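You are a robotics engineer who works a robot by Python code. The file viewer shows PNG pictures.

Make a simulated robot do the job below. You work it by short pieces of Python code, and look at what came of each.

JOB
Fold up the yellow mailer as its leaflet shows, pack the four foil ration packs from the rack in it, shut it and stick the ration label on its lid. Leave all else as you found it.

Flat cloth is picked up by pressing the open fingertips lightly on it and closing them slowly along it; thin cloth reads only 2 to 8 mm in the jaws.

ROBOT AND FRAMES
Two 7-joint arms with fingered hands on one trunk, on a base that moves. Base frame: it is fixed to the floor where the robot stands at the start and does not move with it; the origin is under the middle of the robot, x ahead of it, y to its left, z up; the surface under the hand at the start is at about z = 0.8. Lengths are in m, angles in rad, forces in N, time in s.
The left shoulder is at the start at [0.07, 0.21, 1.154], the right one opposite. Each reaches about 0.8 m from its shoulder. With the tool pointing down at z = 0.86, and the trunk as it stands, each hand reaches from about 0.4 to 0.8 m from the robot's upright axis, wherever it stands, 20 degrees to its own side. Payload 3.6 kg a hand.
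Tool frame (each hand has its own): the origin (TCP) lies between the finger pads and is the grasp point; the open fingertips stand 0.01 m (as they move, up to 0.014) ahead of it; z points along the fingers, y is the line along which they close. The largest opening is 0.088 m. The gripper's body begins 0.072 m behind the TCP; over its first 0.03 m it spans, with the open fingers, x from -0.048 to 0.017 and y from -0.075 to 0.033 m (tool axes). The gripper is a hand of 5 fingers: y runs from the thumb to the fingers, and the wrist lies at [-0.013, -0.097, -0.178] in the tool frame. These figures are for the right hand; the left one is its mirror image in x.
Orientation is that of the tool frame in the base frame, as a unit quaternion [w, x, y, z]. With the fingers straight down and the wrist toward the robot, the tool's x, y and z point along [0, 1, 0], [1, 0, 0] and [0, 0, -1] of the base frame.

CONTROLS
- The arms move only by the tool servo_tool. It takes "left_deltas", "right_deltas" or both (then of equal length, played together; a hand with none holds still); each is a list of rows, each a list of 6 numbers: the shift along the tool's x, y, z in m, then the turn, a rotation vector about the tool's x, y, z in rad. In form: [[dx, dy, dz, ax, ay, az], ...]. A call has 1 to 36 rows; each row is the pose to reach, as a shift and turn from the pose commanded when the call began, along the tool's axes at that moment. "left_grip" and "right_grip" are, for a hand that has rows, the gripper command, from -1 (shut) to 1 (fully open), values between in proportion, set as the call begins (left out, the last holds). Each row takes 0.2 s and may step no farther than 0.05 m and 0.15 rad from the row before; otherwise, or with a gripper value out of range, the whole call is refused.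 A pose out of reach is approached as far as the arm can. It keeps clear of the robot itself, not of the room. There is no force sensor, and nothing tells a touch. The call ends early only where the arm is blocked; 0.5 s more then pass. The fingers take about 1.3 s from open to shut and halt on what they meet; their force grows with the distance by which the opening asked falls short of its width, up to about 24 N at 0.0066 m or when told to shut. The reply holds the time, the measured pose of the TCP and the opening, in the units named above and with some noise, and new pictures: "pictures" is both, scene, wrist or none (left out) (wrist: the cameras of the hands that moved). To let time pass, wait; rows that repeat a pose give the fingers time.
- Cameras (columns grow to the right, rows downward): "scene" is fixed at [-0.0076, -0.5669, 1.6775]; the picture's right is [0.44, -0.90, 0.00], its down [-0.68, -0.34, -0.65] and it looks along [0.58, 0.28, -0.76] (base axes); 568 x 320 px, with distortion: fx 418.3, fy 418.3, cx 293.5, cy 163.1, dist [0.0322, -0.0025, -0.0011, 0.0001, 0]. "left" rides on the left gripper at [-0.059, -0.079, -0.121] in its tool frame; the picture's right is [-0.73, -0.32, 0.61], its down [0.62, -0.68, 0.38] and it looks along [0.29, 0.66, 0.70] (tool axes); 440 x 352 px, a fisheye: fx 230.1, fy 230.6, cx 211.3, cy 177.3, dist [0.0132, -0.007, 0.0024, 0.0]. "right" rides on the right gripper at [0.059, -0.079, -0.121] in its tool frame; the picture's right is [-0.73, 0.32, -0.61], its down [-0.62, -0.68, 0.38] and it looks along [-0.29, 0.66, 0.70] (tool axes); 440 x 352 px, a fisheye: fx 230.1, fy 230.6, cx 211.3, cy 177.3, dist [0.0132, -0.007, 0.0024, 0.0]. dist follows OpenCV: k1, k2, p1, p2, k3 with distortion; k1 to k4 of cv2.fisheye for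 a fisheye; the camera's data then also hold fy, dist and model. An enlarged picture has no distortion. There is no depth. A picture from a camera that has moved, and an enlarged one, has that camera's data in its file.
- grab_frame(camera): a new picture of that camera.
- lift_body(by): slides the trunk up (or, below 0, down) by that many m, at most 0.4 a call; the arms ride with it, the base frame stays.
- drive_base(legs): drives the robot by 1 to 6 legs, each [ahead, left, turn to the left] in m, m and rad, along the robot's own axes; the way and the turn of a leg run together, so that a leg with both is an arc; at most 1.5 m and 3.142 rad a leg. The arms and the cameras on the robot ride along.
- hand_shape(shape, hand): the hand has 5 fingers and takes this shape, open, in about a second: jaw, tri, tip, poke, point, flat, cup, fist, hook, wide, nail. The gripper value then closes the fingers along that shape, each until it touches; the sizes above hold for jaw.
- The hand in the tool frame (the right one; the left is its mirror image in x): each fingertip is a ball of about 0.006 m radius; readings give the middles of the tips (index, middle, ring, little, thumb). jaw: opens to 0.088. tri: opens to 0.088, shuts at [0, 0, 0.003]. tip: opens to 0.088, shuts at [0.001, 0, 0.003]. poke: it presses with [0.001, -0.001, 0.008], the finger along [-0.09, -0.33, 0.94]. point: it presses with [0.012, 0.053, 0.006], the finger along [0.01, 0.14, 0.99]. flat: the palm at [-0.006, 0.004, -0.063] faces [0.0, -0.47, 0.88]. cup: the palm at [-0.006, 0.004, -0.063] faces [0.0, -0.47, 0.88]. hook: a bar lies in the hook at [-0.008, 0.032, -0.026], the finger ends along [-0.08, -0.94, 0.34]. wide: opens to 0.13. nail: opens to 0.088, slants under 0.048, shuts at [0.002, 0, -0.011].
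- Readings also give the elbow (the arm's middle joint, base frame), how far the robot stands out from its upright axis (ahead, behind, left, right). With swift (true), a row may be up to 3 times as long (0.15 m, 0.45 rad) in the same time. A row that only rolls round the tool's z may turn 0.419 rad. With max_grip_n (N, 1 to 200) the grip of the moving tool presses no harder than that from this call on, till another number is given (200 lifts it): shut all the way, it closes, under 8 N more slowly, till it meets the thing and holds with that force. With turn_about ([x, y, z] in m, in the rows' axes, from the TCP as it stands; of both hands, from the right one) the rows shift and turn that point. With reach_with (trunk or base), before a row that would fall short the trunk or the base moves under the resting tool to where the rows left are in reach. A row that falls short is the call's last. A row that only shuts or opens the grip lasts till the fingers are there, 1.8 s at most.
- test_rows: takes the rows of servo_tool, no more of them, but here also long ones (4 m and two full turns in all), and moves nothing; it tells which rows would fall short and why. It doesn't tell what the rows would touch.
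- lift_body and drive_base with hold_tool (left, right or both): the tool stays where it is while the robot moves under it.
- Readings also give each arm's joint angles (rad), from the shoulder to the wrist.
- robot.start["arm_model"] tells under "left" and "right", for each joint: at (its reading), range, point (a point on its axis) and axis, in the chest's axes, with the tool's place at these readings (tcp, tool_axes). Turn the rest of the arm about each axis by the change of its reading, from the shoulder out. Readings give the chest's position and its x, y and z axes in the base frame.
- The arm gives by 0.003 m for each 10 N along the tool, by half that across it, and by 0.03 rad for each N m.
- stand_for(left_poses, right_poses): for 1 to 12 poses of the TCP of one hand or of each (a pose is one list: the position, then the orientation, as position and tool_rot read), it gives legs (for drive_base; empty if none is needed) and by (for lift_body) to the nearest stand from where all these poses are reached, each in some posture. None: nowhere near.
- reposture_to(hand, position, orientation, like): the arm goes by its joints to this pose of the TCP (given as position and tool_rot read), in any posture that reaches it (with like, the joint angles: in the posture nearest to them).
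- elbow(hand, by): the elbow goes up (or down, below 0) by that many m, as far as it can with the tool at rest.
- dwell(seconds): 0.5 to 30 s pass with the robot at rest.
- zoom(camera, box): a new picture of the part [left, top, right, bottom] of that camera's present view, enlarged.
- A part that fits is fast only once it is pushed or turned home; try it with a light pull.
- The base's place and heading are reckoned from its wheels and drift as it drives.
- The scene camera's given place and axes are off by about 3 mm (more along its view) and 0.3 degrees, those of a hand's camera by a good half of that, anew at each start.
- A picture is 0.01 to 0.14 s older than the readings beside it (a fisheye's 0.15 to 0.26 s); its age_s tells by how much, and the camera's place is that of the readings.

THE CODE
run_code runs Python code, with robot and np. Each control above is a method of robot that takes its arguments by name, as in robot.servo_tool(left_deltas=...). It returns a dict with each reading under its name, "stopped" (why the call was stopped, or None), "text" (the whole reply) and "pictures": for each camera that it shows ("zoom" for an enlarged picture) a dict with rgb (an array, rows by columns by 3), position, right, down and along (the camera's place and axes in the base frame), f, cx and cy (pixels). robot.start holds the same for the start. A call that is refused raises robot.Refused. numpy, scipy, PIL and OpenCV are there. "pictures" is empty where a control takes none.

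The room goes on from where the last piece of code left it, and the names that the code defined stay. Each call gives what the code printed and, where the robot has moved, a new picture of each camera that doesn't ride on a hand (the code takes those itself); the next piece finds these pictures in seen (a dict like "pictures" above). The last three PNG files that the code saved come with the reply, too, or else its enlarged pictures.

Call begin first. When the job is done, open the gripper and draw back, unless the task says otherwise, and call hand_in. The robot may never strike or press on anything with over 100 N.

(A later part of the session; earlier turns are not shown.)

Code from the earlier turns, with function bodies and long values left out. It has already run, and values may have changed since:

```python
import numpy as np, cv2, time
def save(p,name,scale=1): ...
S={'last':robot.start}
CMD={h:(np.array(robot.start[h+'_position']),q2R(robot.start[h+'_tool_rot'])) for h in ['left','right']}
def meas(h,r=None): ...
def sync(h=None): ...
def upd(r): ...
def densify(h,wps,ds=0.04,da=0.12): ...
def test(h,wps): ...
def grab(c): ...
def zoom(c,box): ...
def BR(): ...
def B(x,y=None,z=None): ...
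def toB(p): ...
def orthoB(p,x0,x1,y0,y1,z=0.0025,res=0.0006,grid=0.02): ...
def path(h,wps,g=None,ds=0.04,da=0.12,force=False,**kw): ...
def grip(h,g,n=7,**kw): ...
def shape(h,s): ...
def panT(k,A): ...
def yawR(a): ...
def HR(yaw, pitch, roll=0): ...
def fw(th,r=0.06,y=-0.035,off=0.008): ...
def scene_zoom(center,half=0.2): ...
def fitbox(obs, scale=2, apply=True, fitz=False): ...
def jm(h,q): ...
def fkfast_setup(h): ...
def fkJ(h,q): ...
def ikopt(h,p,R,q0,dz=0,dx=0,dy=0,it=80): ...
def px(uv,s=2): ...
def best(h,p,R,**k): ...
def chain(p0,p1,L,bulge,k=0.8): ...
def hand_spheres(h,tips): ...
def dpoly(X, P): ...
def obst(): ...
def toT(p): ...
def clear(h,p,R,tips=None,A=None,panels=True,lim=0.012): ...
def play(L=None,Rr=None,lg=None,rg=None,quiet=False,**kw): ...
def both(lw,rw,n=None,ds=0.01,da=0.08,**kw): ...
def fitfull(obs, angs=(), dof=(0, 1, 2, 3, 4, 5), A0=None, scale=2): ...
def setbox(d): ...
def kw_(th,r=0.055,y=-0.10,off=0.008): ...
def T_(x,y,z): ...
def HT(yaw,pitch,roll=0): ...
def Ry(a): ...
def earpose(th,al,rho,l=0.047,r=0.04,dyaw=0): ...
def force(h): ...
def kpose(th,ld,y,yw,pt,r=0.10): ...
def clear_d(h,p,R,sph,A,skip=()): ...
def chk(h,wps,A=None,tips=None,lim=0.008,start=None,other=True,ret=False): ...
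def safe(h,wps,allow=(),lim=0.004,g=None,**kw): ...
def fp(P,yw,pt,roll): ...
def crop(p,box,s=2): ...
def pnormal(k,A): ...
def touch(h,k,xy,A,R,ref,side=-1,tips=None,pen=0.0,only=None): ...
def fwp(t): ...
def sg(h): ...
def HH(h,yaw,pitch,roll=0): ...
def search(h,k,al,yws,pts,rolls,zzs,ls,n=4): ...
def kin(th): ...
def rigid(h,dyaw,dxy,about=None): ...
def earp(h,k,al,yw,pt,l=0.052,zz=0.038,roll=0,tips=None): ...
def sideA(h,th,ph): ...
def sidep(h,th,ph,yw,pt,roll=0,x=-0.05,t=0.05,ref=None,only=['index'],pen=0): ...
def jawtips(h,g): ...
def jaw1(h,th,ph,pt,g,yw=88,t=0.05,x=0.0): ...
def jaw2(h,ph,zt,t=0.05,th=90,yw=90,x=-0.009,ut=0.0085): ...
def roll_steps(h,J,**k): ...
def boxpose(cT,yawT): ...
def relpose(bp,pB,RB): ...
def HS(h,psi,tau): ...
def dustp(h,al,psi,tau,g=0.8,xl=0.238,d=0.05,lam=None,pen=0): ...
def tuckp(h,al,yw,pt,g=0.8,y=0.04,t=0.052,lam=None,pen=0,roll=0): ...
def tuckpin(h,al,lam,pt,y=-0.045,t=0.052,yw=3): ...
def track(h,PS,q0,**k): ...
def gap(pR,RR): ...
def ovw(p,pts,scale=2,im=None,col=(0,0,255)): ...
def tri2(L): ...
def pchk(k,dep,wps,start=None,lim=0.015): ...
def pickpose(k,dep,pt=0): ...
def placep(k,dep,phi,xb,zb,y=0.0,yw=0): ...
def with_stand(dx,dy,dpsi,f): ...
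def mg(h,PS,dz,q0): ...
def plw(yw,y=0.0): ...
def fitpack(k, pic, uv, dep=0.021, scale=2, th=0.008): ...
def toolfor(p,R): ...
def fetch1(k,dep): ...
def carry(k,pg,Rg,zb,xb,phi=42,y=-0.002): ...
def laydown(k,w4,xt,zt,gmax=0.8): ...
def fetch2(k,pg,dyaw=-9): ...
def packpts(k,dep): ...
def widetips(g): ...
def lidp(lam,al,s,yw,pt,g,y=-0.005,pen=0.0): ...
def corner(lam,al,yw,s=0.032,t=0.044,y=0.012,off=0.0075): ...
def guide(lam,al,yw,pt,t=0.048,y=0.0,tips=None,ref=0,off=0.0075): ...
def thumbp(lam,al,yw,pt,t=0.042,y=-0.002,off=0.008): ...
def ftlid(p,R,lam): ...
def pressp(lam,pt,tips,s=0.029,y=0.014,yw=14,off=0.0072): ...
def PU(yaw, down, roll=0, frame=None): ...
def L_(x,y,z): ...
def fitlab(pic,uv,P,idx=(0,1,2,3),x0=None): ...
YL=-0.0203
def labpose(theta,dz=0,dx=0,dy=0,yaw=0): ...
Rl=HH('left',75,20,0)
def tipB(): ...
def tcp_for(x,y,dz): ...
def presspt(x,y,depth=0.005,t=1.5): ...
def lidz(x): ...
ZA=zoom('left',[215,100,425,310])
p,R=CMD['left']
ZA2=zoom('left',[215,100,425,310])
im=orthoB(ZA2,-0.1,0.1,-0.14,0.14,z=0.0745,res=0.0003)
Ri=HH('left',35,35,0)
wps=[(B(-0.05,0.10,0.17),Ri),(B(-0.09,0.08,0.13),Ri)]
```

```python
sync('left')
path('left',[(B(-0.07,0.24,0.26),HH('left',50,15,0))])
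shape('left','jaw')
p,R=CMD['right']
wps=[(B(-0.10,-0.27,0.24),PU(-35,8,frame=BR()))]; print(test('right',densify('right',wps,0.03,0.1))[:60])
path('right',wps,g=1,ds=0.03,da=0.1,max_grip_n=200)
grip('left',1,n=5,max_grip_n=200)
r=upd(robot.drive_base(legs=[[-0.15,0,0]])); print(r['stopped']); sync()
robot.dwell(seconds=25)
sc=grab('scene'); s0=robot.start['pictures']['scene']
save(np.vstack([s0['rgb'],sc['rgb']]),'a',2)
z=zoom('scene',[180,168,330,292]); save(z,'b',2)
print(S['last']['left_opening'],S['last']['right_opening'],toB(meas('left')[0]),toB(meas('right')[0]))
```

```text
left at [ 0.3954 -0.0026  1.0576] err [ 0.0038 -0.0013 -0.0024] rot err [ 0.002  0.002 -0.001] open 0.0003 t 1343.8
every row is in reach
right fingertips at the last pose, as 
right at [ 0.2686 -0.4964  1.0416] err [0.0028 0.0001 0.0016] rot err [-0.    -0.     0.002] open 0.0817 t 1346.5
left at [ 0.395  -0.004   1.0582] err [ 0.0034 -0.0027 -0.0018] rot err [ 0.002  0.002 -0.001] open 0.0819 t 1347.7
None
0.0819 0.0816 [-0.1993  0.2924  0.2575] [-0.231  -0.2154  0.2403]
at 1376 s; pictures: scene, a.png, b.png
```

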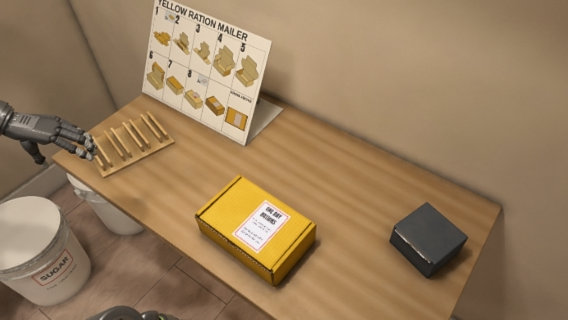

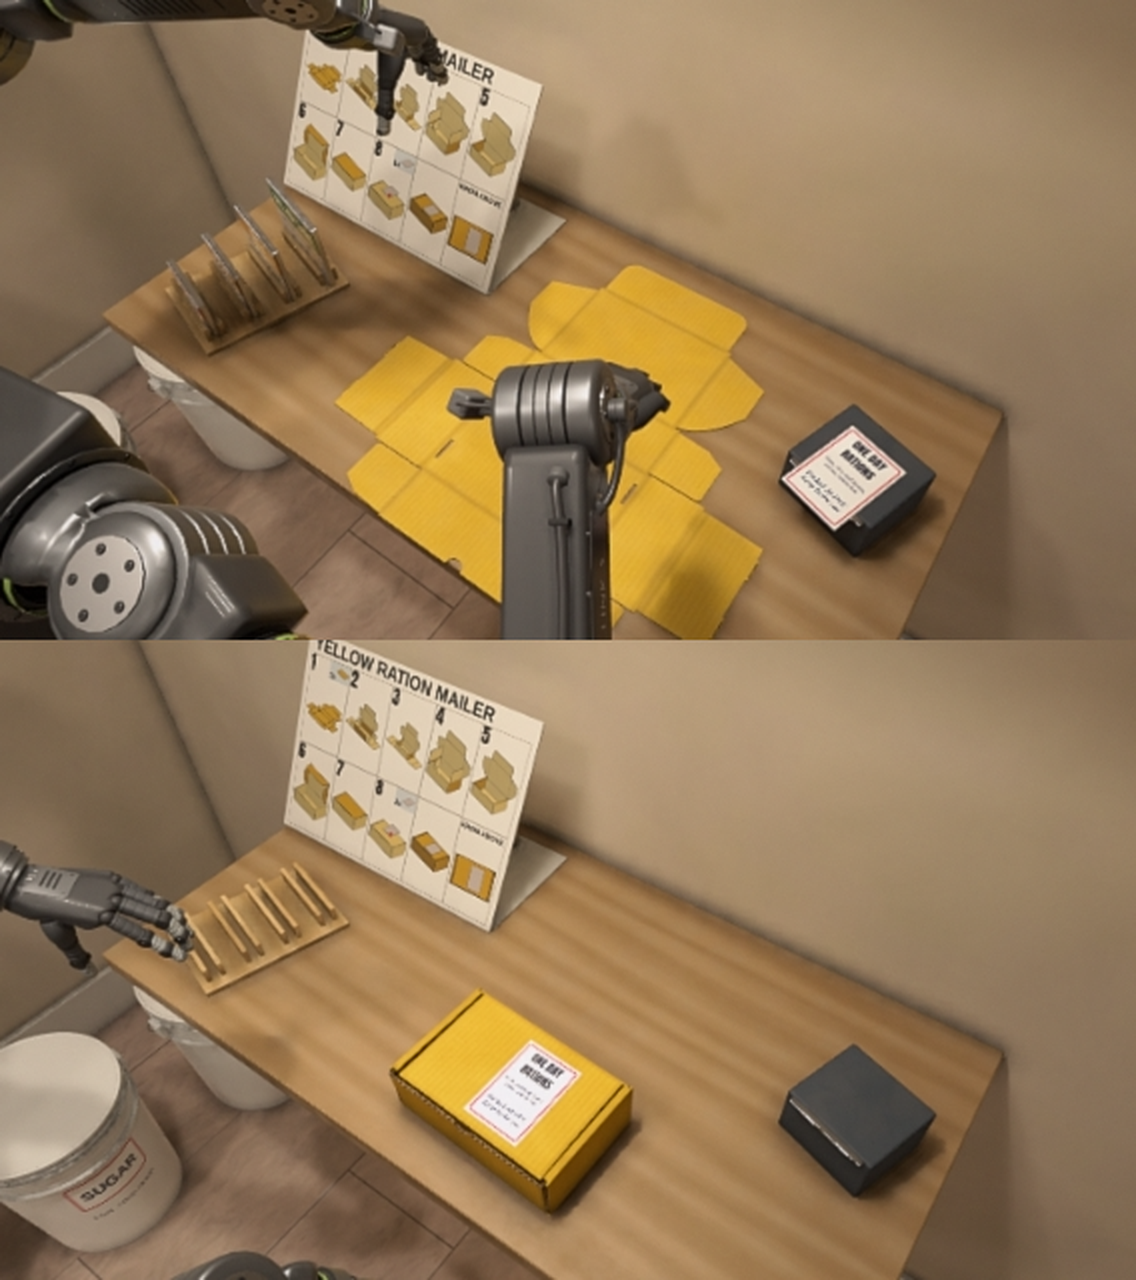

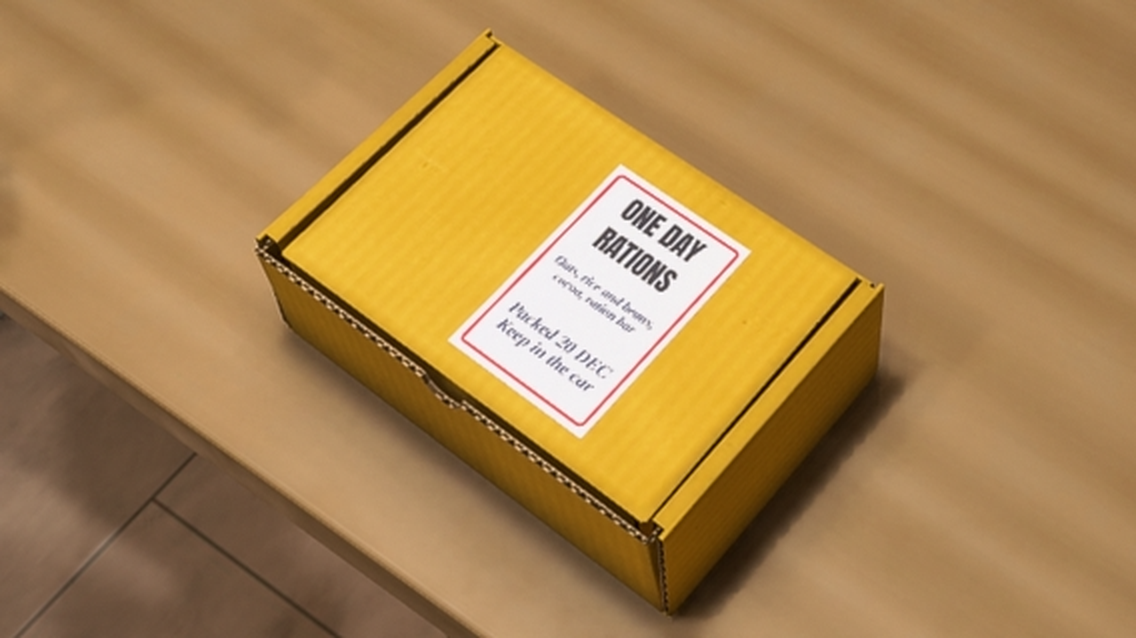

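```python
ims=[]
for i in range(3):
    z=zoom('scene',[250,240,300,290]); ims.append(z['rgb'][:,125:445])
    if i<2: robot.dwell(seconds=30)
save(np.hstack(ims),'a',1.5)
print([float(np.abs(cv2.GaussianBlur(ims[0].astype(np.float32),(5,5),0)-cv2.GaussianBlur(a.astype(np.float32),(5,5),0)).max()) for a in ims[1:]])
```

```text
[2.0546875, 1.953125]
at 1439 s; pictures: scene, a.png
```

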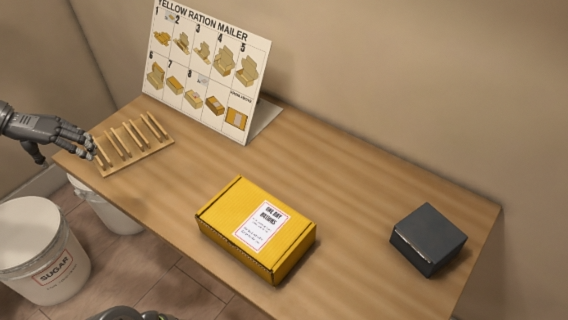

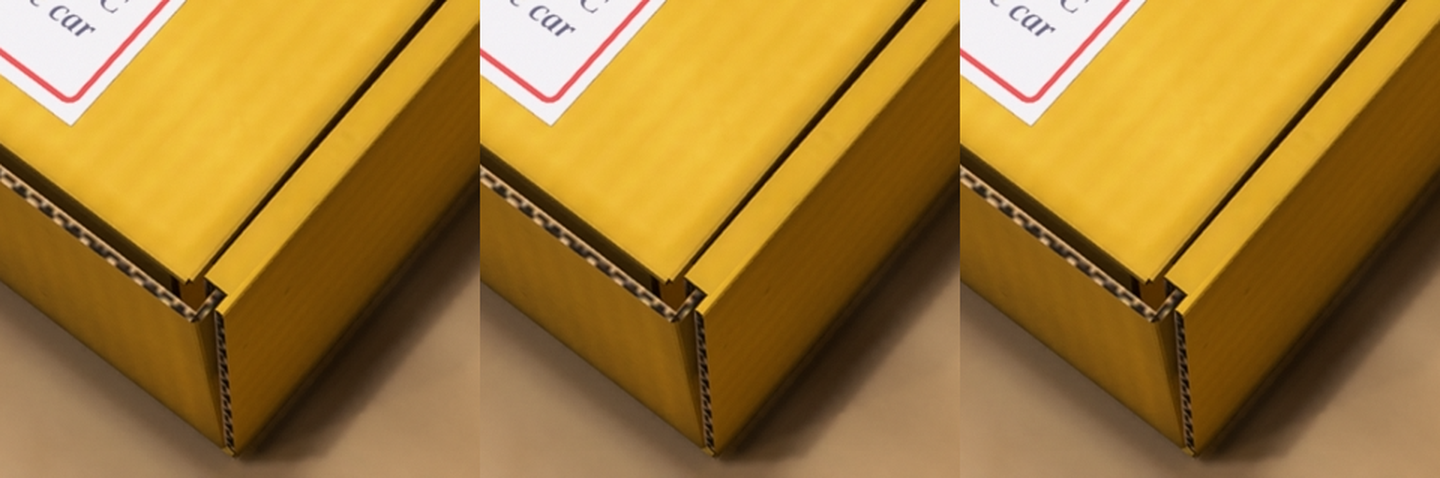

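Request:
hand_in()

```text
Handed in.
```

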